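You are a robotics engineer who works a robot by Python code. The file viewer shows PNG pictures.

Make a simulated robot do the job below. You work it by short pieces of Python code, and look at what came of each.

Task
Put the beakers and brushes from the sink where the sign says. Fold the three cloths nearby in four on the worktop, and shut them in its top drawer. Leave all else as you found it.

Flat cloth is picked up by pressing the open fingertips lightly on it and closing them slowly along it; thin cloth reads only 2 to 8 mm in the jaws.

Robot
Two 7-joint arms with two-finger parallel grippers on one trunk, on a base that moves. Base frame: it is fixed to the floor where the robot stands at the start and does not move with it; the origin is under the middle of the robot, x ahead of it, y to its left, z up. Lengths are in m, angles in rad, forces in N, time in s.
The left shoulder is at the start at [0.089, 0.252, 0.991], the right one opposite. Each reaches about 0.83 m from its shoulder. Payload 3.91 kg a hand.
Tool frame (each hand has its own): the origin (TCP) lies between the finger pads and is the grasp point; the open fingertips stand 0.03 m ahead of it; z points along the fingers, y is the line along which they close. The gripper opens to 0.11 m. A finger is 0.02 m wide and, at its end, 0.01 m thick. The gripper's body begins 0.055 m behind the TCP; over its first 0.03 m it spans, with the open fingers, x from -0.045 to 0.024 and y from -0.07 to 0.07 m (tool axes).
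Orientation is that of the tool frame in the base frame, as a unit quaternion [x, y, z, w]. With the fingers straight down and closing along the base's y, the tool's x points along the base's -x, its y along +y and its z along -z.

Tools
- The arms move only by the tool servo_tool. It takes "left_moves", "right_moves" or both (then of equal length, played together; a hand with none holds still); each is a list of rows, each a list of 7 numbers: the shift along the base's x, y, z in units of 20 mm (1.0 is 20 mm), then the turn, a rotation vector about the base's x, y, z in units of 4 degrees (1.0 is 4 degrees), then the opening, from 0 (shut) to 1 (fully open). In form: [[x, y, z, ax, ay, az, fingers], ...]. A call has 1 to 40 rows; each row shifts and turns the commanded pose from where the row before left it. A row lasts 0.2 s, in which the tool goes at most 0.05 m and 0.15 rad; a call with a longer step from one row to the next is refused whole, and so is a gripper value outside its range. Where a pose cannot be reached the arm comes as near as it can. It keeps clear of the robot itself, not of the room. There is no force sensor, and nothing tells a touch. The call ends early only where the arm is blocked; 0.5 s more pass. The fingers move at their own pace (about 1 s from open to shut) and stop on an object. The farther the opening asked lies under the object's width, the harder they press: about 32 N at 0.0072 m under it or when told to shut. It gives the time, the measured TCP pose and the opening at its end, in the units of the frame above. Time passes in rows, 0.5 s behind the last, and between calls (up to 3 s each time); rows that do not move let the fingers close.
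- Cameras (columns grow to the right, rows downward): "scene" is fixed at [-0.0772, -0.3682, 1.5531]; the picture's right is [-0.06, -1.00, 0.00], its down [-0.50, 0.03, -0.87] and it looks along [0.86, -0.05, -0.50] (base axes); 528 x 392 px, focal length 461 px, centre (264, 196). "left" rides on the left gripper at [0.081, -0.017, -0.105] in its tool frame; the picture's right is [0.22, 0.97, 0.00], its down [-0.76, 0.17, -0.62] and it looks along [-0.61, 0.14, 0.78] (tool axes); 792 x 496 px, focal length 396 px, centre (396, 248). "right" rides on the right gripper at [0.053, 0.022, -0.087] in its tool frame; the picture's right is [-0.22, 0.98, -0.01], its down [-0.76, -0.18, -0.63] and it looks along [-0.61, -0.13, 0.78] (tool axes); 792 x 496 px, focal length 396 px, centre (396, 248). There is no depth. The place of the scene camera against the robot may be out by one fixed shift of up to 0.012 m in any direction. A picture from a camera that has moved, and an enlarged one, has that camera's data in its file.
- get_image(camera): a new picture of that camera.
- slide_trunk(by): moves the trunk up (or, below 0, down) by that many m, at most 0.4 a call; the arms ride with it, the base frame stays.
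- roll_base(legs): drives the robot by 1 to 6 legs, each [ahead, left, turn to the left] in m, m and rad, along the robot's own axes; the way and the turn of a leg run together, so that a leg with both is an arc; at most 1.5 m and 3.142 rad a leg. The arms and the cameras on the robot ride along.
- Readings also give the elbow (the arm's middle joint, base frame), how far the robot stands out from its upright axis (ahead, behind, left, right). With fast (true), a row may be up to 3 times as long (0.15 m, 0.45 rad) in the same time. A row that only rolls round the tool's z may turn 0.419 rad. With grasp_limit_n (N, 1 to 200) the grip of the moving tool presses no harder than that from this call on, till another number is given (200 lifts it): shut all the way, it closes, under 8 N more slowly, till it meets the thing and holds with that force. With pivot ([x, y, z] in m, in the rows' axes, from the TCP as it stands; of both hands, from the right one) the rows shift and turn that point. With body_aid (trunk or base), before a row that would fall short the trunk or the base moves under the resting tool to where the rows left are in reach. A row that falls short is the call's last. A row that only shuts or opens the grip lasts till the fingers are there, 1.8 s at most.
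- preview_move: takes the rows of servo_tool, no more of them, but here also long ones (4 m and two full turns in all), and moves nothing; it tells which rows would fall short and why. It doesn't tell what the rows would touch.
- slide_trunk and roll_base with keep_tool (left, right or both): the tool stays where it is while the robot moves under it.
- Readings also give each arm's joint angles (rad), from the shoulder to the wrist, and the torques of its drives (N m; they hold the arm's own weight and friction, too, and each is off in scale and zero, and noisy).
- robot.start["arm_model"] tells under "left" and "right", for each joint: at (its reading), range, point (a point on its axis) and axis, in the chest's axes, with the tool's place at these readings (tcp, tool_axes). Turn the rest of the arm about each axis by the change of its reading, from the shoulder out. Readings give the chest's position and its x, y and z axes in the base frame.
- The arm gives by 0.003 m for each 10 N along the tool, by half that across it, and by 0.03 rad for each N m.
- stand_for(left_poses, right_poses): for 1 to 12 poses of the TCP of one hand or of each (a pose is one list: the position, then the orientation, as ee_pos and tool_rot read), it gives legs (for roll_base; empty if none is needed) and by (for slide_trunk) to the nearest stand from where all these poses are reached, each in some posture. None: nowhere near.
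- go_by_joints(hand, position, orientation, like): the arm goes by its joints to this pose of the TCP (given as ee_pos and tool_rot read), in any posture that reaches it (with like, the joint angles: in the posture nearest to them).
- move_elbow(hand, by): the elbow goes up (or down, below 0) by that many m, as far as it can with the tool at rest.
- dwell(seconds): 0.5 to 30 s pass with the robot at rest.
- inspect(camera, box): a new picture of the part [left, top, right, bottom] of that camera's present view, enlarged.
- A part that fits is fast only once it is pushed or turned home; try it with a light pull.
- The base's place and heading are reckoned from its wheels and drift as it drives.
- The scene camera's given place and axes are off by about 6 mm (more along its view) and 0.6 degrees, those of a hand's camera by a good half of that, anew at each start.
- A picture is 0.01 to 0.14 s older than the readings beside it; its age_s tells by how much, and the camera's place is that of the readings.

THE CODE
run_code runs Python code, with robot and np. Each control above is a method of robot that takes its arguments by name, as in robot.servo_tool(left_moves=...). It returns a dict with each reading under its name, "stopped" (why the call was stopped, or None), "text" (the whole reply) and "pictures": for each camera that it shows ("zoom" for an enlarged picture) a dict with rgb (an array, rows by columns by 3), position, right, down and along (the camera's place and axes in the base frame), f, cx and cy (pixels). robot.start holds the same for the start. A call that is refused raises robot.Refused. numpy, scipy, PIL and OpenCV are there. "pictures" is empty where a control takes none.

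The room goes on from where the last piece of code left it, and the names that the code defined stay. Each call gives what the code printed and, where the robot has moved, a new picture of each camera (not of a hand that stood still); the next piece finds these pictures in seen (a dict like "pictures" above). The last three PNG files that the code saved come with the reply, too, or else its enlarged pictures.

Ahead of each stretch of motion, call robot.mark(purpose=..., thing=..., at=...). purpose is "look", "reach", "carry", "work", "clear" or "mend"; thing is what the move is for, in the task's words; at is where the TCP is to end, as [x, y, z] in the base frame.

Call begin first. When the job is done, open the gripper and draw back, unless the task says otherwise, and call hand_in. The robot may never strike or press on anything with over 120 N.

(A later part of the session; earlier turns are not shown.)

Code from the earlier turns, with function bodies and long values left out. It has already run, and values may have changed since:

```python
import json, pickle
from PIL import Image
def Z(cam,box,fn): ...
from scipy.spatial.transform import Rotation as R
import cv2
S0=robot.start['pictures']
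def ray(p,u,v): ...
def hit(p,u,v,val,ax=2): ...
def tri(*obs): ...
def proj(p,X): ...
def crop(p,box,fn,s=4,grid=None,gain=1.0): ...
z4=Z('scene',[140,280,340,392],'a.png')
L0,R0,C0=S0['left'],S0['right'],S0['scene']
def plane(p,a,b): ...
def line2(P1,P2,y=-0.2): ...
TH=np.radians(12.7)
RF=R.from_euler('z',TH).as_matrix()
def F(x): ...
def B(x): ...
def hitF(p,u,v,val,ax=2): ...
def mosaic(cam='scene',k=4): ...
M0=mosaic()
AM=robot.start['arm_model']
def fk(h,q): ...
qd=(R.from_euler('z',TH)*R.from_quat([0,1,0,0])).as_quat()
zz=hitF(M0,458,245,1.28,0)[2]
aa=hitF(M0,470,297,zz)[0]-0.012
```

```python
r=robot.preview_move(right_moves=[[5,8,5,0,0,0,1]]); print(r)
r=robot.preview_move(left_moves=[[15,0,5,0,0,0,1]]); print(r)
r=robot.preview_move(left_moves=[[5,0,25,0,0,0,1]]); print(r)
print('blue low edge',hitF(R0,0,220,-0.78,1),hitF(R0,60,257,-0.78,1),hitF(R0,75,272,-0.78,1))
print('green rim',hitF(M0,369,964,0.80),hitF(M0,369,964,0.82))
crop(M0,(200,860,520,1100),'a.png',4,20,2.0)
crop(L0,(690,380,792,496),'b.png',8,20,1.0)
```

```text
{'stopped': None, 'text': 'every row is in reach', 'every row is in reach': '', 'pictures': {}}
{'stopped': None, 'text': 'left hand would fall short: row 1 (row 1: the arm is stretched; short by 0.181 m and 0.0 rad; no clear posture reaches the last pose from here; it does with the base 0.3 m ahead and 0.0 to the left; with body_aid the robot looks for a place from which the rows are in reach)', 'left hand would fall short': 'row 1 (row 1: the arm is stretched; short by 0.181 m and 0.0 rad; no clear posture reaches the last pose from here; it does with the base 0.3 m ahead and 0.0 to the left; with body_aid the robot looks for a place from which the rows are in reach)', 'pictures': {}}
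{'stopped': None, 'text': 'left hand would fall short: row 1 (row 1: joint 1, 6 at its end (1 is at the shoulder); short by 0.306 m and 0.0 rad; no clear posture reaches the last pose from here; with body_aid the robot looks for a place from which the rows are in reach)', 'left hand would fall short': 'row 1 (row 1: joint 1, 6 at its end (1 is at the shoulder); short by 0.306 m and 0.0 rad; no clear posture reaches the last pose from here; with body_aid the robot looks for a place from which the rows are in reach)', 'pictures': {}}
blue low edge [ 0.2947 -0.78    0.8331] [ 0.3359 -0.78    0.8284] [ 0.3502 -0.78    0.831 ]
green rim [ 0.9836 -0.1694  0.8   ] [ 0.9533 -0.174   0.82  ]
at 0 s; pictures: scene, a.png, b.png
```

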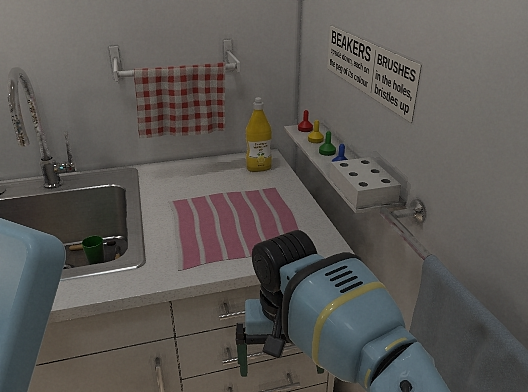

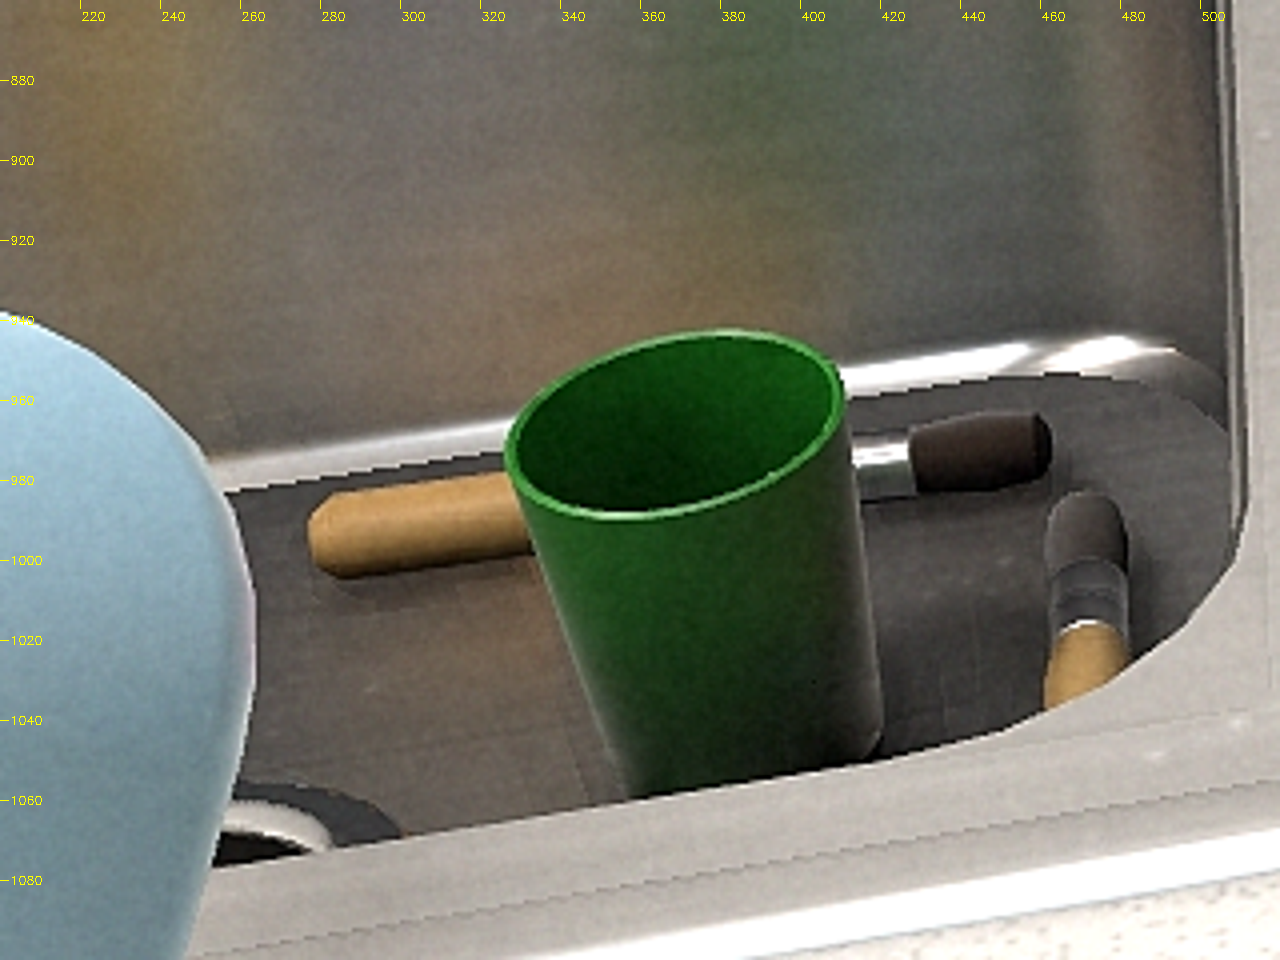

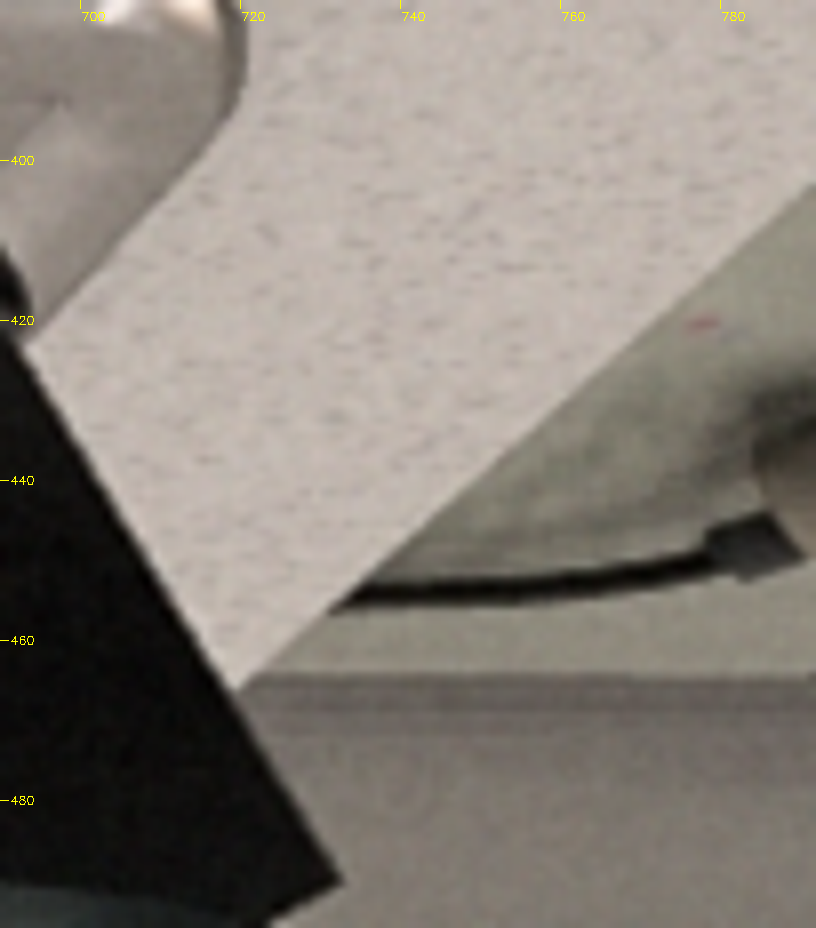

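```python
ST=dict(robot.start)
def upd(r,show=True):
    global ST
    ST=dict(ST); ST.update({k:v for k,v in r.items() if k!='pictures'})
    if show:
        print('t',r.get('t'),'stopped',r.get('stopped'))
        for h in('left','right'):
            Rt=RF.T@R.from_quat(ST[h+'_tool_rot']).as_matrix()
            print(h,'F',F(ST[h+'_ee_pos']),'z',Rt[:,2].round(2),'y',Rt[:,1].round(2),'open',ST[h+'_opening'],'q',np.round(ST[h+'_joint angles'],2).tolist(),'elb',F(ST[h+'_elbow']).round(2))
        b=ST['robot x, y, heading']; print('base F',F([b[0],b[1],0])[:2],round(np.degrees(b[2]-TH),1),'chest',F(ST['chest position']),'tilt',round(np.degrees(np.arccos(ST['chest axes'][2][2])),1),'out',ST['stands out'],ST['trunk travel left (down, up)'])
    return r
robot.mark(purpose='reach',thing='beakers in the sink',at=[0.5385,0.0629,1.095])
r=upd(robot.slide_trunk(by=0.13)); print(r['text'])
```

```text
t 2.1 stopped None
left F [ 0.5392 -0.057   1.0948] z [-0. -0. -1.] y [ 0.21  0.98 -0.  ] open 0.1101 q [2.2, 0.26, -1.23, 1.36, -1.52, 1.96, -2.0] elb [0.45 0.22 1.17]
right F [ 0.318  -0.5054  1.1011] z [ 0.    0.01 -1.  ] y [0.22 0.98 0.01] open 0.1101 q [0.29, 2.1, 0.39, 1.86, 2.11, -1.54, 0.44] elb [ 0.01 -0.55  1.28]
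base F [-0.0016 -0.0008] -13.0 chest [ 0.0494 -0.0111  1.1245] tilt 28.6 out [0.58, 0.3, 0.38, 0.61] [-0.38, 0.134]
t: 2.1
left_ee_pos: [0.5385, 0.0629, 1.0948]
left_tool_rot: [-0.003, 1.0, -0.002, -0.002]
left_opening: 0.1101
left_joint angles: [2.199, 0.255, -1.23, 1.363, -1.515, 1.958, -1.995]
left_joint torques: [20.09, 0.16, 7.13, 0.07, 0.23, -0.06, -0.24]
left_elbow: [0.393, 0.3091, 1.167]
right_ee_pos: [0.4213, -0.4231, 1.1011]
right_tool_rot: [0.0, 1.0, 0.005, 0.001]
right_opening: 0.1101
right_joint angles: [0.29, 2.096, 0.389, 1.862, 2.11, -1.545, 0.445]
right_joint torques: [9.0, 10.92, 7.89, -2.68, -0.08, -0.11, -0.03]
right_elbow: [0.1318, -0.5339, 1.2818]
trunk travel left (down, up): [-0.38, 0.134]
robot x, y, heading: [-0.0014, -0.0011, -0.005]
stands out: [0.58, 0.3, 0.38, 0.61]
chest position: [0.0506, -0.0, 1.1245]
chest axes: [[0.8776, 0.0001, -0.4793], [0.0, 1.0, 0.0001], [0.4793, -0.0001, 0.8776]]
at 2 s; pictures: scene, right, left
```

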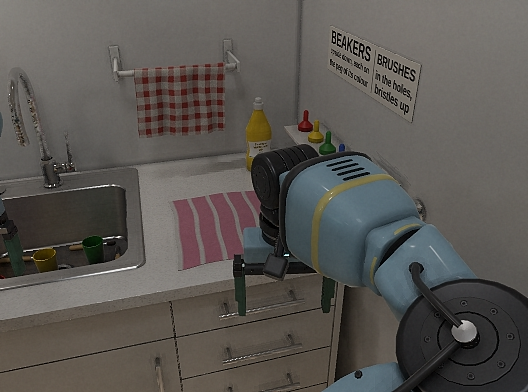

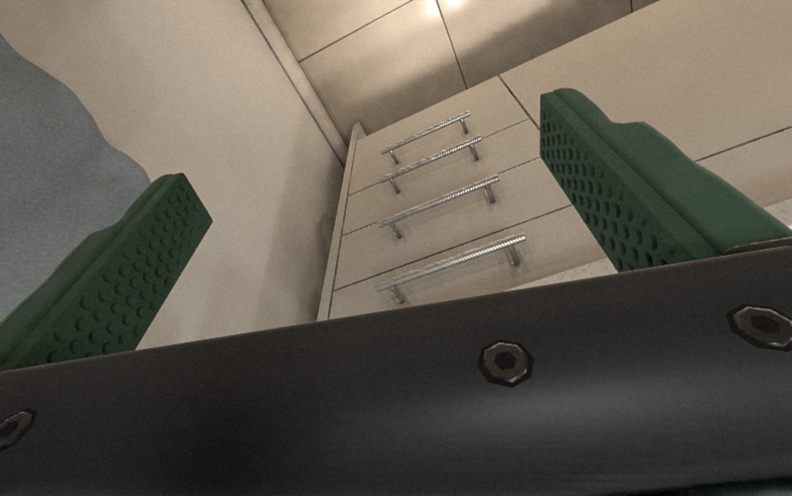

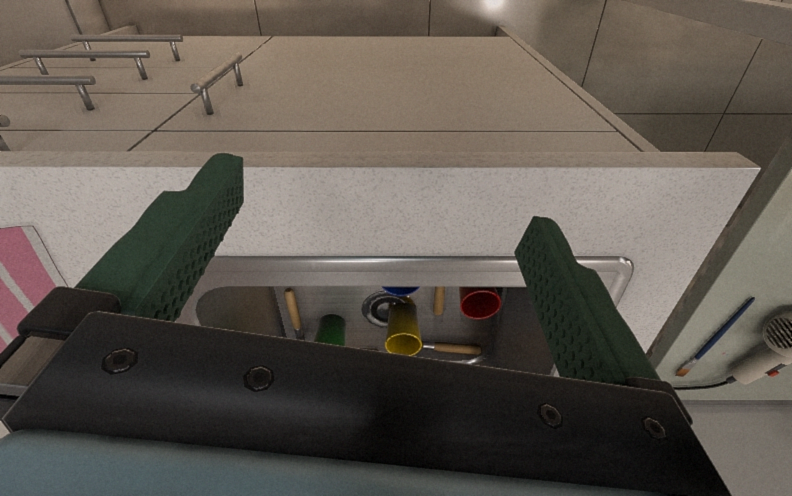

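```python
S1={k:dict(v) for k,v in seen.items()}
M1=mosaic()
crop(M1,(0,860,560,1180),'a.png',2,40,2.0)
zl=Z('left',[250,250,550,400],'b.png')
g=robot.get_image(camera='right')['pictures']['right']
Image.fromarray(((g['rgb'].astype(int)+R0['rgb'])//2).astype(np.uint8)).save('c.png')
for h in('left','right'):
    p=S1[h];Rt=R.from_quat(ST[h+'_tool_rot']).as_matrix()
    print(h,Rt.T@(p['position']-ST[h+'_ee_pos']),Rt.T@p['along'],p['f'],p['cx'],p['cy'])
```

```text
left [ 0.08062243 -0.01723665 -0.10450948] [-0.60666719  0.13800955  0.78292825] 395.8 396.0 248.0
right [ 0.05172953  0.02385235 -0.08516937] [-0.61274186 -0.13279069  0.77903809] 395.8 396.0 248.0
at 2 s; pictures: a.png, b.png, c.png
```

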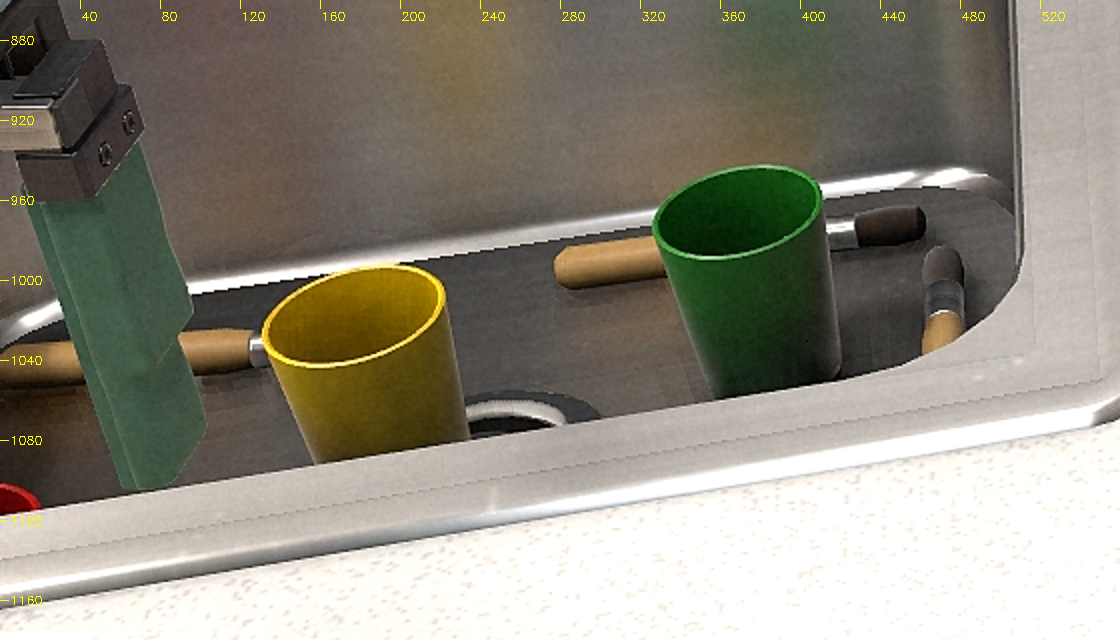

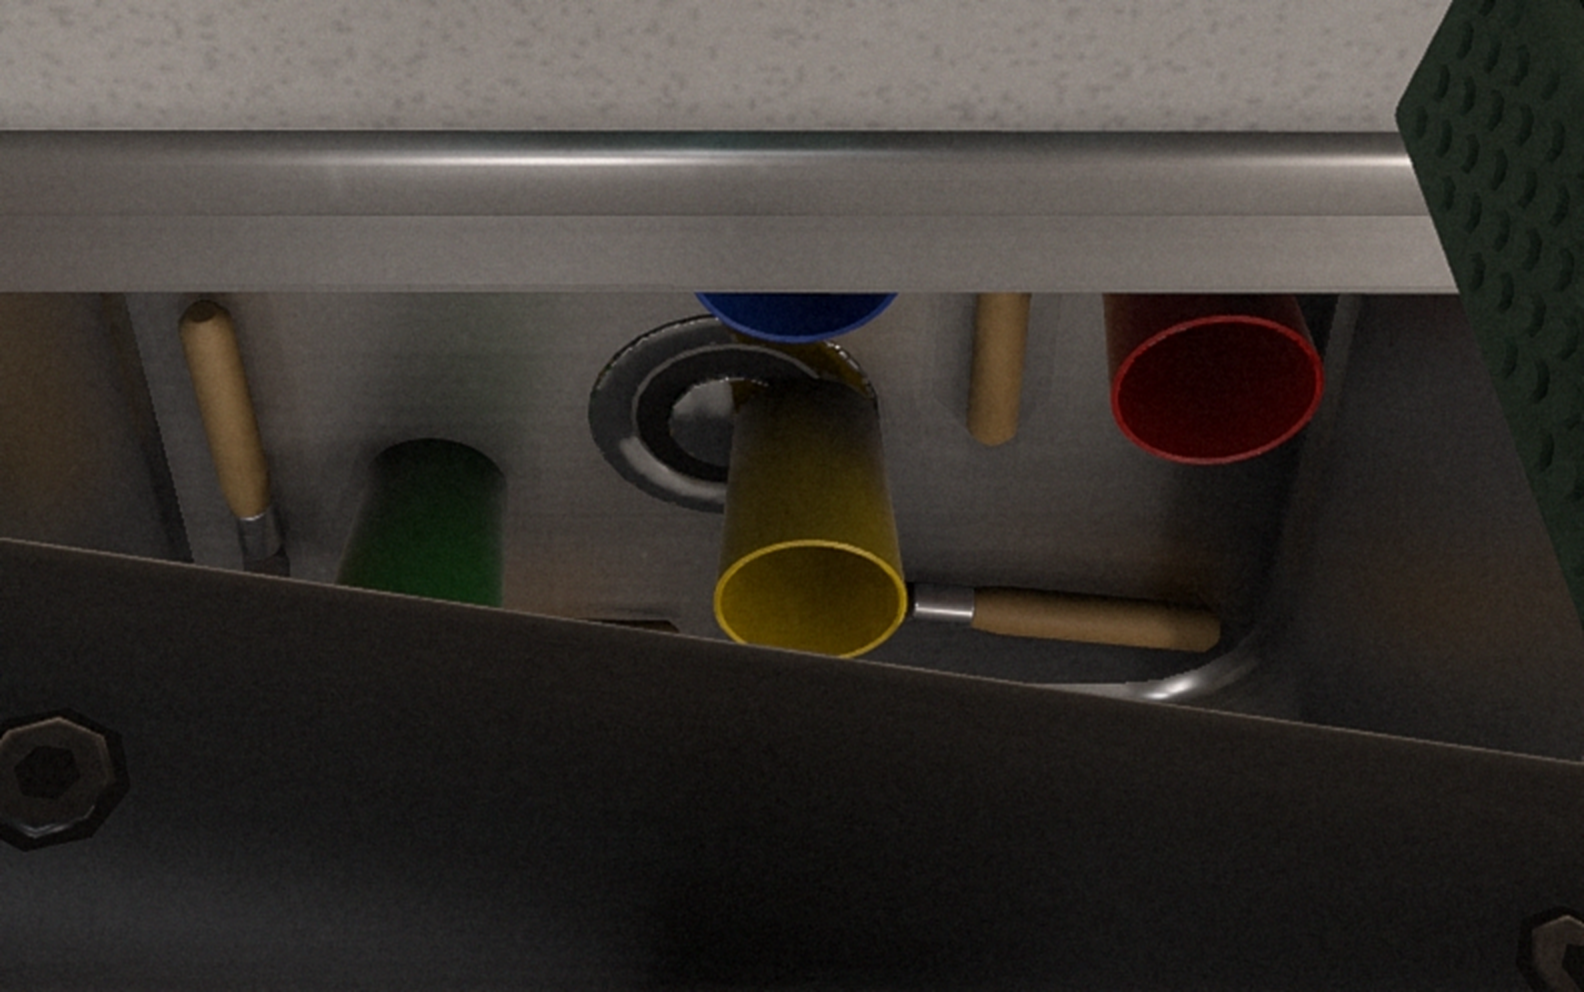

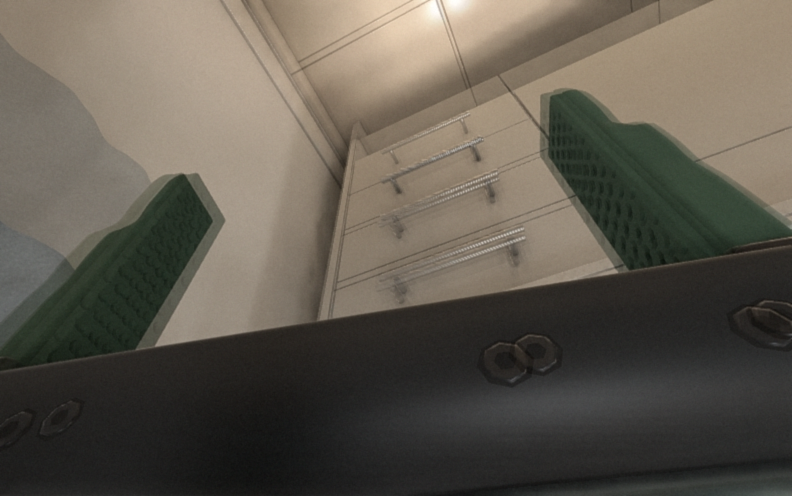

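```python
L1,R1=S1['left'],S1['right']
def triF(*o):
    x,e=tri(*o);return F(x),e
print('edge',F(line2(plane(L0,(0,272.5),(790,276.5)),plane(L1,(0,165.5),(758,168)),0.05)[0]))
print('yellow rim',triF((M1,177,1018),(zl,405,300)))
print('brushR ferrule joint',triF((M1,472,1015),(zl,128,257)))
print('brushBL joint',triF((M1,126,1034),(zl,487,303)))
print('drain',triF((M1,247,1072),(zl,367,207)))
for zr in(0.80,0.81):
    print(zr,'yellow',hitF(zl,405,300,zr),np.linalg.norm(hitF(zl,357,302,zr)-hitF(zl,454,298,zr)),'red',hitF(zl,608,195,zr),'blue far edge',hitF(zl,398,171,zr),'green',hitF(M1,369,966,zr))
zb=0.72
print('green base near',hitF(zl,220,219,zb),'dia',np.linalg.norm(hitF(zl,185,240,zb)-hitF(zl,254,242,zb)))
print('brushR',hitF(zl,101,152,zb+.008),hitF(zl,128,257,zb+.008),hitF(M1,472,985,zb+.008))
print('brushBL',hitF(zl,610,315,zb+.008),hitF(zl,487,303,zb+.008))
print('brushBR',hitF(M1,277,995,zb+.008),hitF(M1,463,971,zb+.008))
print('brushL end',hitF(zl,496,220,zb+.008),hitF(zl,502,147,zb+.008))
print('bowl front',hitF(zl,400,146,0.883),'floor edge R',hitF(zl,85,240,zb),'floor edge L',hitF(zl,655,200,zb),'floor back',hitF(zl,540,342,zb))
print('top handle',triF((R1,525,239),(z4,210,195)),triF((R1,525,239),(L1,8,121)))
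print('sink corner',triF((L0,712,380),(L1,626,261)))
print('pink FL',hitF(L1,35,225,0.88))
crop(S1['scene'],(200,240,350,392),'a.png',6,10,1.5)
```

```text
edge [ 0.6018 -0.0844  0.9114]
yellow rim (array([ 0.9902, -0.0401,  0.7787]), [0.0028, 0.0028])
brushR ferrule joint (array([ 1.0115, -0.2283,  0.727 ]), [0.0032, 0.0032])
brushBL joint (array([1.0933, 0.0244, 0.7009]), [0.0023, 0.0023])
drain (array([ 0.9831, -0.0697,  0.7182]), [0.0071, 0.0071])
0.8 yellow [ 0.9674 -0.0417  0.8   ] 0.05856551886562605 red [0.8755 0.0679 0.8   ] blue far edge [ 0.8581 -0.0476  0.8   ] green [ 0.9811 -0.1695  0.8   ]
0.81 yellow [ 0.9546 -0.0421  0.81  ] 0.057062246713567105 red [0.865  0.0648 0.81  ] blue far edge [ 0.8481 -0.0478  0.81  ] green [ 0.966  -0.1718  0.81  ]
green base near [ 0.985  -0.1649  0.72  ] dia 0.047227110858065406
brushR [ 0.9155 -0.232   0.728 ] [ 1.0149 -0.2295  0.728 ] [ 1.043  -0.2283  0.728 ]
brushBL [1.0747 0.109  0.728 ] [1.062  0.0194 0.728 ]
brushBR [ 1.07   -0.0884  0.728 ] [ 1.0634 -0.2219  0.728 ]
brushL end [0.9753 0.0195 0.728 ] [0.9087 0.0184 0.728 ]
bowl front [ 0.7602 -0.0487  0.883 ] floor edge R [ 1.007  -0.2594  0.72  ] floor edge L [0.9636 0.1245 0.72  ] floor back [1.1182 0.0637 0.72  ]
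top handle (array([ 0.6054, -0.4521,  0.8012]), [0.0061, 0.0061]) (array([ 0.6075, -0.4496,  0.8064]), [0.0007, 0.0007])
sink corner (array([0.6971, 0.1628, 0.912 ]), [0.0002, 0.0002])
pink FL [ 0.6833 -0.4113  0.88  ]
at 2 s; pictures: a.png
```

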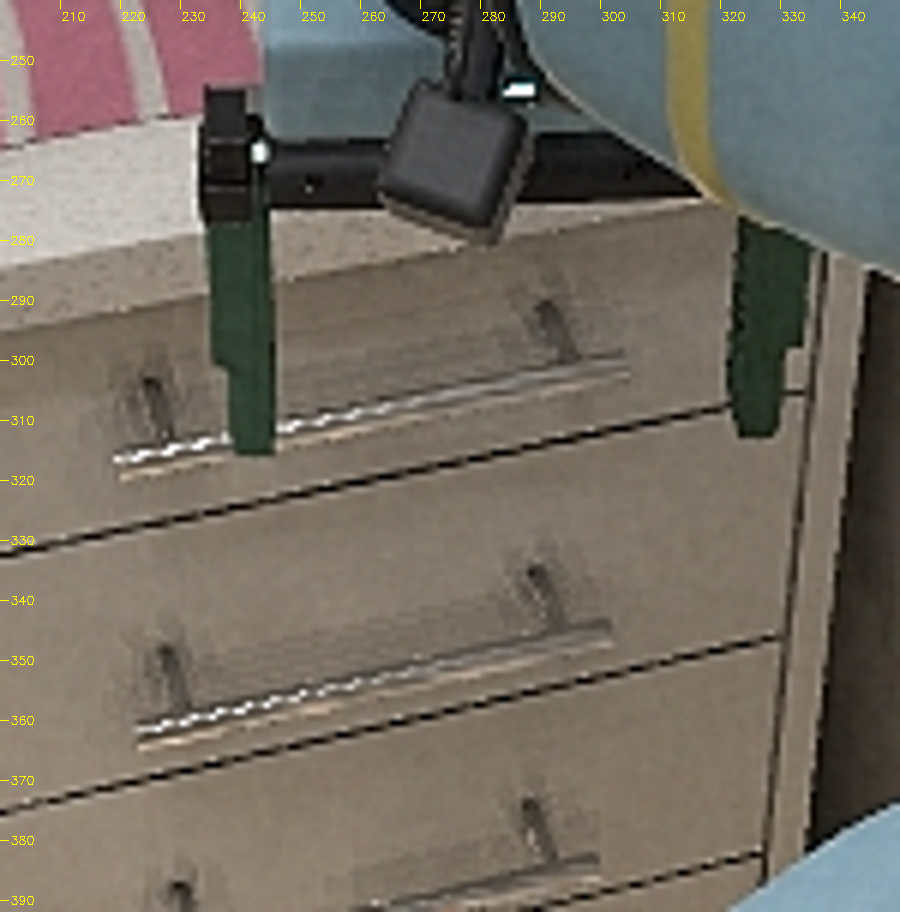

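```python
from scipy.optimize import least_squares
crop(L1,(0,20,260,280),'a.png',4,20,1.2)
crop(R1,(300,60,620,330),'b.png',4,20,1.2)
crop(M1,(540,960,1420,1568),'c.png',1,40,1.6)
```

```text
at 2 s; pictures: a.png, b.png, c.png
```

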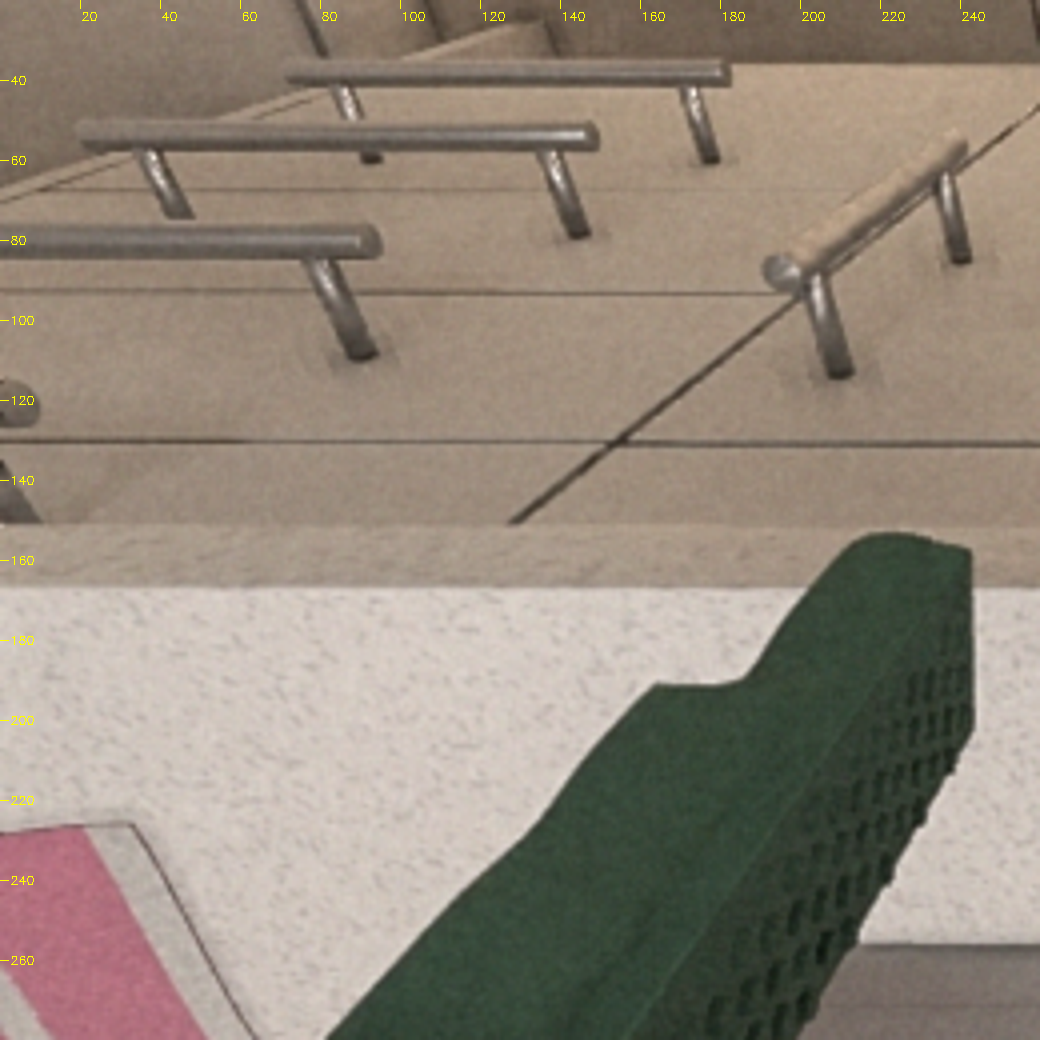

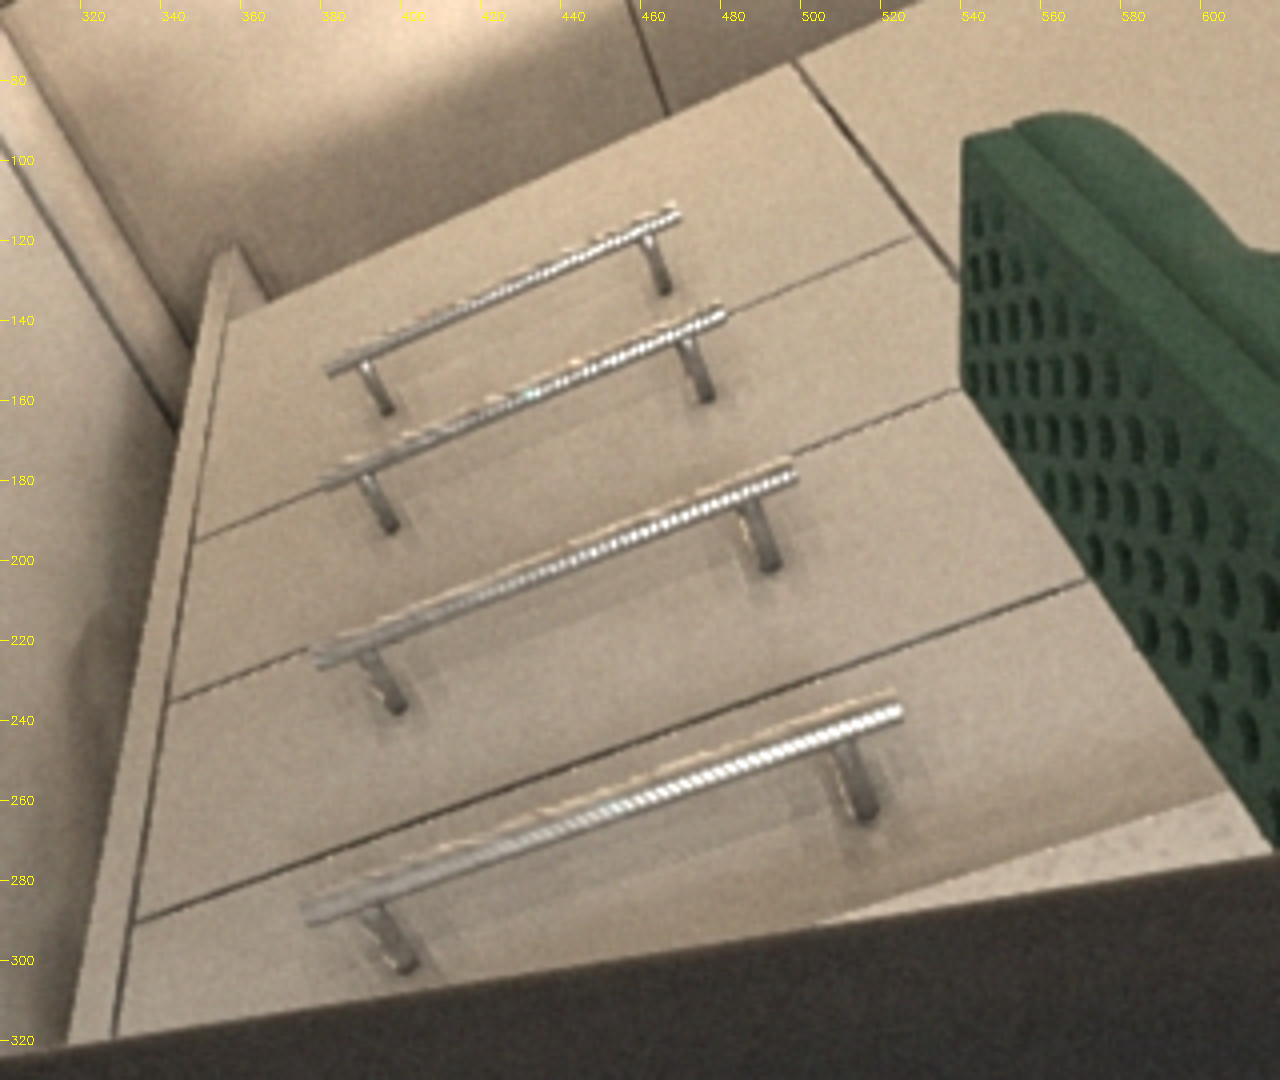

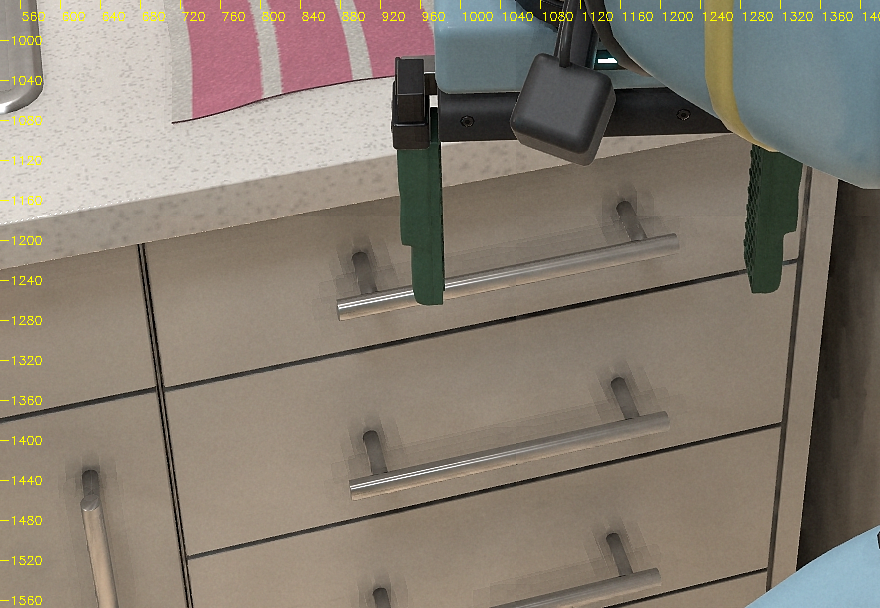

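```python
CAL={c:np.zeros(6) for c in('scene','left','right')}
def cor(p,c,cal=None):
    d=(cal or CAL)[c];Rc=np.array([p['right'],p['down'],p['along']]).T
    Rn=Rc@R.from_rotvec(d[:3]).as_matrix()
    q=dict(p);q['right'],q['down'],q['along']=Rn.T;q['position']=np.array(p['position'])+Rc@d[3:];return q
s,l_,r_='scene','left','right'
OBS={
'junction':[(M1,s,701,1350),(L0,l_,92.5,180.7),(L1,l_,154,130.3),(R1,r_,572,204.3)],
'doorh':[(M1,s,631,1466),(L0,l_,143.3,126),(L1,l_,195.3,88)],
'h1L':[(M1,s,878,1270),(L1,l_,4,120.7),(R1,r_,524.7,236.5)],
'h1R':[(M1,s,1218,1242),(R1,r_,376,288.5)],
'h2L':[(M1,s,890,1451),(L0,l_,20,114),(L1,l_,91.5,80),(R0,r_,523.5,228),(R1,r_,498.5,177.5)],
'h2R':[(M1,s,1208,1420),(R0,r_,379.5,278),(R1,r_,378,224.5)],
'h3R':[(M1,s,1199,1537),(R0,r_,380.5,218),(R1,r_,379.7,180.5),(L1,l_,20.5,54)],
'h3L':[(L0,l_,101,75),(L1,l_,147.3,54),(R0,r_,498,172.5),(R1,r_,480.7,137.7)],
'h4L':[(L0,l_,147.5,53),(L1,l_,180.5,38.3),(R0,r_,483,138.7),(R1,r_,469.7,113)],
'h4R':[(L0,l_,20,52),(L1,l_,72,37.7),(R0,r_,382.5,182),(R1,r_,381.7,152.5)],
'g1R':[(M1,s,1337,1221),(R0,r_,331,379)][:1]+[(R1,r_,333.3,290.5)],
'g2R':[(M1,s,1324,1385),(R0,r_,336.7,282),(R1,r_,342,235.7)],
'pinkFL':[(M1,s,712,1083),(L1,l_,33,225.7)],
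'yellow':[(M1,s,177,1018),(zl,l_,405,300)],
'bRj':[(M1,s,472,1015),(zl,l_,128,257)],
'bBLj':[(M1,s,126,1034),(zl,l_,487,303)],
}
def toolpt(st,h,v): return np.array(st[h+'_ee_pos'])+R.from_quat(st[h+'_tool_rot']).apply(v)
FIX=[(M1,s,983,1264,toolpt(ST,'right',[0.01,0.055,0.03])),(M1,s,1297,1252,toolpt(ST,'right',[0.01,-0.055,0.03]))]
for f_ in FIX: print(proj(f_[0],f_[4]),f_[2:4])
def BA(OBS,FIX,extra=None):
    names=list(OBS);X0=np.array([tri(*[(p,u,v) for p,c,u,v in OBS[n]])[0] for n in names]);cs=['scene','left','right']
    def res(x):
        cal={c:x[6*i:6*i+6] for i,c in enumerate(cs)};X=x[18:].reshape(-1,3);out=[]
        for n,Xi in zip(names,X):
            for p,c,u,v in OBS[n]:
                q=cor(p,c,cal);d=np.linalg.norm(Xi-q['position']);out+=list((proj(q,Xi)-[u,v])/p['f']*d/0.0012)
        for p,c,u,v,Xi in FIX:
            q=cor(p,c,cal);d=np.linalg.norm(Xi-q['position']);out+=list((proj(q,Xi)-[u,v])/p['f']*d/0.003)
        for c in cs:
            k=1 if c=='scene' else 0.55
            out+=list(cal[c][:3]/(0.008*k))+list(cal[c][3:]/(0.008 if c=='scene' else 0.003))
        if extra: out+=extra(dict(zip(names,X)),cal)
        return np.array(out)
    o=least_squares(res,np.r_[np.zeros(18),X0.ravel()],loss='soft_l1')
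    return {c:o.x[6*i:6*i+6] for i,c in enumerate(cs)},dict(zip(names,o.x[18:].reshape(-1,3))),o
def ex(X,cal):
    e=[(X[a][2]-X[b][2])/0.0007 for a,b in(('h1L','h1R'),('h2L','h2R'),('h3L','h3R'),('h4L','h4R'),('junction','g1R'))]
    for k in'234':
        for sd in'LR': e+=list((X['h1'+sd][:2]-X['h'+k+sd][:2])/0.0007)
    e.append((X['bRj'][2]-X['bBLj'][2])/0.001)
    return e
CAL,XP,o=BA(OBS,FIX,ex)
print({c:(np.degrees(v[:3]).round(2),v[3:].round(4)) for c,v in CAL.items()},o.cost)
for n in XP: print(n,F(XP[n]))
M=cor(M0,'scene')
for a,b in(((0,1186),(900,1030)),):
    pass
n,_=plane(cor(z4,'scene'),(0,135),(300,84)); d=np.cross(n,[0,0,1]); print('scene',np.degrees(np.arctan2(d[0],-d[1]))%180)
n,_=plane(cor(L1,'left'),(0,166.5),(758,168)); d=np.cross(n,[0,0,1]); print('left',np.degrees(np.arctan2(d[0],-d[1]))%180)
print('edge',F(line2(plane(cor(L0,'left'),(0,272.5),(790,276.5)),plane(cor(L1,'left'),(0,166.5),(758,168)),0.05)[0]))
```

```text
[ 978.48132081 1261.45655058] (983, 1264)
[1281.56845163 1251.31875652] (1297, 1252)
{'scene': (array([ 0.22, -0.27, -0.02]), array([-0.0002,  0.0012,  0.0037])), 'left': (array([ 0.19, -0.12,  0.57]), array([ 0.0004, -0.0015,  0.0004])), 'right': (array([ 0.13, -0.05, -0.41]), array([-0.0003, -0.0027, -0.0002]))} 76.65927463374847
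junction [ 0.6455 -0.3572  0.7206]
doorh [ 0.6001 -0.302   0.6936]
h1L [ 0.5996 -0.4493  0.8051]
h1R [ 0.5979 -0.6495  0.8049]
h2L [ 0.5999 -0.4492  0.6583]
h2R [ 0.5976 -0.6494  0.6581]
h3R [ 0.5981 -0.6497  0.5131]
h3L [ 0.5995 -0.4493  0.5131]
h4L [ 0.5994 -0.4494  0.3883]
h4R [ 0.5981 -0.6492  0.3884]
g1R [ 0.6463 -0.7532  0.7207]
g2R [ 0.6385 -0.7499  0.582 ]
pinkFL [ 0.6542 -0.3744  0.9118]
yellow [ 0.9554 -0.0444  0.8046]
bRj [ 0.9889 -0.2249  0.7439]
bBLj [1.0358 0.013  0.7438]
scene 11.666562546941094
left 12.42185650808203
edge [ 0.6001 -0.084   0.9096]
at 2 s; pictures: none, as the robot has not moved
```

```python
for n in OBS:
    print(n,[(c[0],np.round((proj(cor(p,c),XP[n])-[u,v])/p['f']*1000,1).tolist()) for p,c,u,v in OBS[n]])
TH=np.radians(12.2);RF=R.from_euler('z',TH).as_matrix()
H=0.91
M=cor(M0,'scene');MM=cor(M1,'scene')
for n,(u,v) in dict(pinkBL=(674,806),pinkBR=(1102,750),pinkFL=(712,1083),backR=(1110,595),backL=(400,680),rightedge=(1377,960),sinkFR=(575,1060),sinkBR=(550,675),bowlFR=(511,1000),bowlBR=(502,760),bottle=(1036,672),tap=(213,733)).items():
    print(n,hitF(M,u,v,H))
```

```text
junction [('s', [7.7, 1.3]), ('l', [-0.2, 1.3]), ('l', [-1.0, 4.5]), ('r', [24.5, -8.5])]
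doorh [('s', [0.1, -0.3]), ('l', [0.9, 0.2]), ('l', [-0.4, -0.7])]
h1L [('s', [-0.5, 0.2]), ('l', [0.7, -0.6]), ('r', [-1.7, 1.6])]
h1R [('s', [-0.4, -20.4]), ('r', [-0.6, -1.2])]
h2L [('s', [-0.4, 0.1]), ('l', [-1.2, -1.1]), ('l', [2.5, -0.5]), ('r', [-0.9, -0.4]), ('r', [-0.9, 1.6])]
h2R [('s', [-0.3, -20.1]), ('r', [-1.0, -0.4]), ('r', [0.4, -0.4])]
h3R [('s', [0.0, 0.2]), ('r', [1.3, 0.9]), ('r', [0.3, 0.6]), ('l', [0.1, -2.2])]
h3L [('l', [-0.4, 0.3]), ('l', [0.3, -0.4]), ('r', [0.6, -0.9]), ('r', [-0.3, 1.6])]
h4L [('l', [-1.0, 0.9]), ('l', [1.0, -0.4]), ('r', [0.8, -0.2]), ('r', [-0.5, 0.4])]
h4R [('l', [0.5, 2.1]), ('l', [-1.1, -0.2]), ('r', [-0.1, -2.2]), ('r', [-1.4, -0.8])]
g1R [('s', [1.0, 0.6]), ('r', [2.3, 0.7])]
g2R [('s', [-0.3, 0.2]), ('r', [0.7, 0.1]), ('r', [-1.2, 0.3])]
pinkFL [('s', [0.0, -0.3]), ('l', [0.1, -0.4])]
yellow [('s', [0.0, -0.2]), ('l', [0.2, -0.5])]
bRj [('s', [0.1, 0.8]), ('l', [0.1, 1.2])]
bBLj [('s', [-0.3, -0.3]), ('l', [-0.6, -0.5])]
pinkBL [ 0.9648 -0.3749  0.91  ]
pinkBR [ 0.9633 -0.6794  0.91  ]
pinkFL [ 0.6593 -0.3687  0.91  ]
backR [ 1.223 -0.763  0.91 ]
backL [ 1.2154 -0.1872  0.91  ]
rightedge [ 0.6702 -0.7642  0.91  ]
sinkFR [ 0.6995 -0.2976  0.91  ]
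sinkBR [ 1.1934 -0.2996  0.91  ]
bowlFR [ 0.766  -0.2642  0.91  ]
bowlBR [ 1.0628 -0.2621  0.91  ]
bottle [ 1.0979 -0.6654  0.91  ]
tap [ 1.1613 -0.0578  0.91  ]
at 2 s; pictures: none, as the robot has not moved
```

```python
OBS['junction']=OBS['junction'][:3]
OBS['h1R'][0]=(M1,s,1218,1202);OBS['h2R'][0]=(M1,s,1208,1380)
CAL,XP,o=BA(OBS,FIX,ex)
print({c:(np.degrees(v[:3]).round(2),v[3:].round(4)) for c,v in CAL.items()},o.cost)
for n in XP: print(n,F(XP[n]))
M=cor(M0,'scene');MM=cor(M1,'scene')
for n,(u,v) in dict(pinkBL=(674,806),pinkBR=(1102,750),pinkFL=(712,1083),backR=(1110,595),backL=(400,680),rightedge=(1377,960),sinkFR=(575,1060),sinkBR=(550,675),bowlFR=(511,1000),bowlBR=(502,760),bottle=(1036,672),tap=(213,733)).items():
    print(n,hitF(M,u,v,H))
print('corner',hitF(M,1188,480,1.225,0))
print('floor line',hitF(cor(R0,'right'),245,0,0),hitF(cor(R0,'right'),345,160,0))
print('skirt top',F(line2(plane(cor(R0,'right'),(225,7),(342,189)),plane(cor(R1,'right'),(300,97),(344,168)),-0.7)[0]))
W=-0.835
b=hitF(M,1622,808,W,1); zs=b[2]
print('W',W,'shelf back near',b,'back far',hitF(M,1283,492,zs),'front near',hitF(M,1423,834,zs),'front far',hitF(M,1137,506,zs))
print(' pegs',[hitF(M,u,v,zs).tolist() for u,v in[(1222,517),(1264,560),(1310,609)]])
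pg=hitF(M,1310,609,zs); print(' green top',hitF(M,1314,528,pg[0],0),'dia',np.linalg.norm(hitF(M,1276,609,zs)-hitF(M,1344,609,zs)))
c=hitF(M,1424,832,zs); t=hitF(M,1432,764,c[0],0);print(' block top',t)
print(' holes',[hitF(M,u,v,t[2]).tolist() for u,v in[(1453,737),(1413,697),(1376,659),(1543,724),(1500,685),(1461,648)]],np.linalg.norm(hitF(M,1434,737,t[2])-hitF(M,1472,737,t[2])))
rb=hitF(M,1672,845,W,1);print(' rail base',rb,'rail end',hitF(M,1540,845,rb[2]),'cloth start',hitF(M,1720,1035,rb[2]),hitF(M,2112,1440,rb[2]))
zz=hitF(M,458,245,1.222,0)[2]
print('rail ends',hitF(M,470,297,zz),hitF(M,945,263,zz))
aa=hitF(M,470,297,zz)[0]-0.012
print('cloth',[hitF(M,u,v,aa,0).tolist() for u,v in[(538,276),(900,248),(556,552),(902,523)]])
print('tap', hitF(M,95,580,-0.058,1),hitF(M,70,270,-0.058,1), 'lever',hitF(M,265,530,1.16,0))
ZL=cor(zl,'left');zr=0.806;zb=0.736
print('yellow',hitF(ZL,405,300,zr),np.linalg.norm(hitF(ZL,357,302,zr)-hitF(ZL,454,298,zr)),'red',hitF(ZL,608,195,zr),'blue far edge',hitF(ZL,398,171,zr),'green',hitF(MM,369,966,zr))
print('green base near',hitF(ZL,220,219,zb),'dia',np.linalg.norm(hitF(ZL,185,240,zb)-hitF(ZL,254,242,zb)))
print('brushR',hitF(ZL,101,152,zb+.008),hitF(ZL,128,257,zb+.008),hitF(MM,472,985,zb+.008))
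print('brushBL',hitF(ZL,610,315,zb+.008),hitF(ZL,487,303,zb+.008))
print('brushBR',hitF(MM,277,995,zb+.008),hitF(MM,463,971,zb+.008))
print('brushL end',hitF(ZL,496,220,zb+.008),hitF(ZL,502,147,zb+.008))
print('bowl front',hitF(ZL,400,146,0.912),'floor edge R',hitF(ZL,85,240,zb),'floor edge L',hitF(ZL,655,200,zb),'floor back',hitF(ZL,540,342,zb), 'bowl back',hitF(M,400,742,0.912))
print('blue towel',[hitF(cor(R1,'right'),u,v,-0.76,1).tolist() for u,v in[(0,35),(75,100),(135,160),(152,183)]])
```

```text
{'scene': (array([ 0.27, -0.25,  0.02]), array([-0.0004,  0.0015,  0.0012])), 'left': (array([ 0.11, -0.09,  0.54]), array([ 0.0008, -0.0017, -0.0001])), 'right': (array([ 0.19, -0.1 , -0.33]), array([-0.0002, -0.0013,  0.0007]))} 13.830659474374317
junction [ 0.6432 -0.3433  0.7303]
doorh [ 0.6031 -0.2964  0.6935]
h1L [ 0.6045 -0.4446  0.8048]
h1R [ 0.6052 -0.6453  0.8049]
h2L [ 0.6047 -0.4444  0.6578]
h2R [ 0.605  -0.6453  0.6578]
h3R [ 0.6052 -0.6455  0.5116]
h3L [ 0.6046 -0.4447  0.5116]
h4L [ 0.6045 -0.4446  0.3867]
h4R [ 0.6052 -0.645   0.3867]
g1R [ 0.6445 -0.7431  0.7303]
g2R [ 0.6455 -0.7451  0.5817]
pinkFL [ 0.6578 -0.3685  0.912 ]
yellow [ 0.9571 -0.0352  0.8047]
bRj [ 0.9927 -0.2158  0.7437]
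bBLj [1.0377 0.0231 0.7435]
pinkBL [ 0.9668 -0.375   0.91  ]
pinkBR [ 0.965  -0.6803  0.91  ]
pinkFL [ 0.66   -0.3685  0.91  ]
backR [ 1.2259 -0.7646  0.91  ]
backL [ 1.2188 -0.1868  0.91  ]
rightedge [ 0.6705 -0.765   0.91  ]
sinkFR [ 0.7003 -0.2972  0.91  ]
sinkBR [ 1.1965 -0.2995  0.91  ]
bowlFR [ 0.7672 -0.2638  0.91  ]
bowlBR [ 1.0654 -0.2619  0.91  ]
bottle [ 1.1002 -0.6665  0.91  ]
tap [ 1.1645 -0.0569  0.91  ]
corner [ 1.225  -0.8308  1.0068]
floor line [ 0.2458 -0.8233  0.    ] [ 0.6876 -0.8133  0.    ]
skirt top [ 0.5862 -0.8429  0.0729]
W -0.835 shelf back near [ 0.5551 -0.835   1.0705] back far [ 1.0221 -0.8321  1.0705] front near [ 0.5587 -0.7259  1.0705] front far [ 1.024  -0.7221  1.0705]
 pegs [[0.988, -0.7731, 1.0705], [0.908, -0.7741, 1.0705], [0.8266, -0.7739, 1.0705]]
 green top [ 0.8266 -0.7726  1.1249] dia 0.042651729156037786
 block top [ 0.5603 -0.7274  1.1095]
 holes [[0.5831, -0.7496, 1.1095], [0.629, -0.749, 1.1095], [0.6762, -0.7488, 1.1095], [0.5836, -0.8, 1.1095], [0.6295, -0.7993, 1.1095], [0.6765, -0.7996, 1.1095]] 0.01909371624383276
 rail base [ 0.5094 -0.835   1.0754] rail end [ 0.5267 -0.7728  1.0754] cloth start [ 0.3699 -0.7725  1.0754] [ 0.1513 -0.7747  1.0754]
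rail ends [ 1.0782 -0.2903  1.2367] [ 1.08   -0.6002  1.2367]
cloth [[1.0662, -0.334, 1.25], [1.0662, -0.5673, 1.2521], [1.0662, -0.3201, 1.0634], [1.0662, -0.56, 1.0588]]
tap [ 0.9667 -0.058   1.1149] [ 1.1027 -0.058   1.2639] lever [ 1.16   -0.1247  1.0641]
yellow [ 0.9555 -0.0352  0.806 ] 0.057346752305601406 red [0.8661 0.0724 0.806 ] blue far edge [ 0.8486 -0.041   0.806 ] green [ 0.9833 -0.1563  0.806 ]
green base near [ 0.9628 -0.1536  0.736 ] dia 0.045331887231837134
brushR [ 0.8956 -0.2181  0.744 ] [ 0.9909 -0.2156  0.744 ] [ 1.0322 -0.2156  0.744 ]
brushBL [1.05   0.1099 0.744 ] [1.0373 0.0237 0.744 ]
brushBR [ 1.0574 -0.0773  0.744 ] [ 1.0523 -0.209   0.744 ]
brushL end [0.954  0.0237 0.744 ] [0.89   0.0227 0.744 ]
bowl front [ 0.7295 -0.0433  0.912 ] floor edge R [ 0.9835 -0.2443  0.736 ] floor edge L [0.9436 0.1251 0.736 ] floor back [1.0918 0.0664 0.736 ] bowl back [ 1.1092 -0.1908  0.912 ]
blue towel [[0.2081, -0.76, 0.8497], [0.2647, -0.76, 0.8396], [0.3274, -0.76, 0.8372], [0.3514, -0.76, 0.8424]]
at 2 s; pictures: none, as the robot has not moved
```

```python
def Q(zax,yax):
    z=np.array(zax,float);z/=np.linalg.norm(z);y=np.array(yax,float);y-=z*(y@z);y/=np.linalg.norm(y);return np.array([np.cross(y,z),y,z]).T
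def poseB(p,Rf): return list(B(p))+list(R.from_matrix(RF@Rf).as_quat())
fw=Q([1,0,0],[0,1,0])
for l0 in(-0.1,-0.25,-0.35):
  for a in (1.1,1.15,1.18,1.21,1.24,1.27,1.3,1.35):
    r=robot.stand_for(left_poses=[poseB([a,l0+0.25,1.1],fw)],right_poses=[poseB([a,l0-0.25,1.1],fw)])
    lg=r.get('legs'); 
    print(l0,a,r['text'].replace('\n',' '), F([lg[0][0],lg[0][1],0])[:2] if lg else None)
```

```text
-0.1 1.1 legs: [[0.375, 0.075, 0.0]] by: -0.1 [ 0.3824 -0.0059]
-0.1 1.15 legs: [[0.375, 0.075, 0.0], [0.0, 0.0, 0.262]] by: -0.1 [ 0.3824 -0.0059]
-0.1 1.18 legs: [[0.375, 0.075, 0.0], [0.0, 0.0, 0.262]] by: -0.1 [ 0.3824 -0.0059]
-0.1 1.21 legs: [[0.375, 0.075, 0.0], [0.0, 0.0, 0.262]] by: -0.1 [ 0.3824 -0.0059]
-0.1 1.24 legs: [[0.375, 0.075, 0.0], [0.0, 0.0, 0.262]] by: -0.1 [ 0.3824 -0.0059]
-0.1 1.27 legs: None by: None None
-0.1 1.3 legs: None by: None None
-0.1 1.35 legs: None by: None None
-0.25 1.1 legs: [[0.375, -0.075, 0.0], [0.0, 0.0, 0.262]] by: 0.0 [ 0.3507 -0.1526]
-0.25 1.15 legs: [[0.45, -0.225, 0.0], [0.0, 0.0, 0.262]] by: 0.0 [ 0.3923 -0.315 ]
-0.25 1.18 legs: [[0.45, -0.225, 0.0], [0.0, 0.0, 0.262]] by: -0.1 [ 0.3923 -0.315 ]
-0.25 1.21 legs: [[0.45, -0.225, 0.0], [0.0, 0.0, 0.262]] by: -0.1 [ 0.3923 -0.315 ]
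-0.25 1.24 legs: [[0.45, -0.225, 0.0], [0.0, 0.0, 0.262]] by: -0.1 [ 0.3923 -0.315 ]
-0.25 1.27 legs: None by: None None
-0.25 1.3 legs: None by: None None
-0.25 1.35 legs: None by: None None
-0.35 1.1 legs: [[0.45, -0.225, 0.0]] by: 0.0 [ 0.3923 -0.315 ]
-0.35 1.15 legs: [[0.45, -0.225, 0.0], [0.0, 0.0, 0.262]] by: 0.0 [ 0.3923 -0.315 ]
-0.35 1.18 legs: [[0.45, -0.225, 0.0], [0.0, 0.0, 0.262]] by: -0.1 [ 0.3923 -0.315 ]
-0.35 1.21 legs: [[0.45, -0.225, 0.0], [0.0, 0.0, 0.262]] by: -0.1 [ 0.3923 -0.315 ]
-0.35 1.24 legs: [[0.45, -0.225, 0.0], [0.0, 0.0, 0.262]] by: -0.1 [ 0.3923 -0.315 ]
-0.35 1.27 legs: None by: None None
-0.35 1.3 legs: None by: None None
-0.35 1.35 legs: None by: None None
at 2 s; pictures: scene
```

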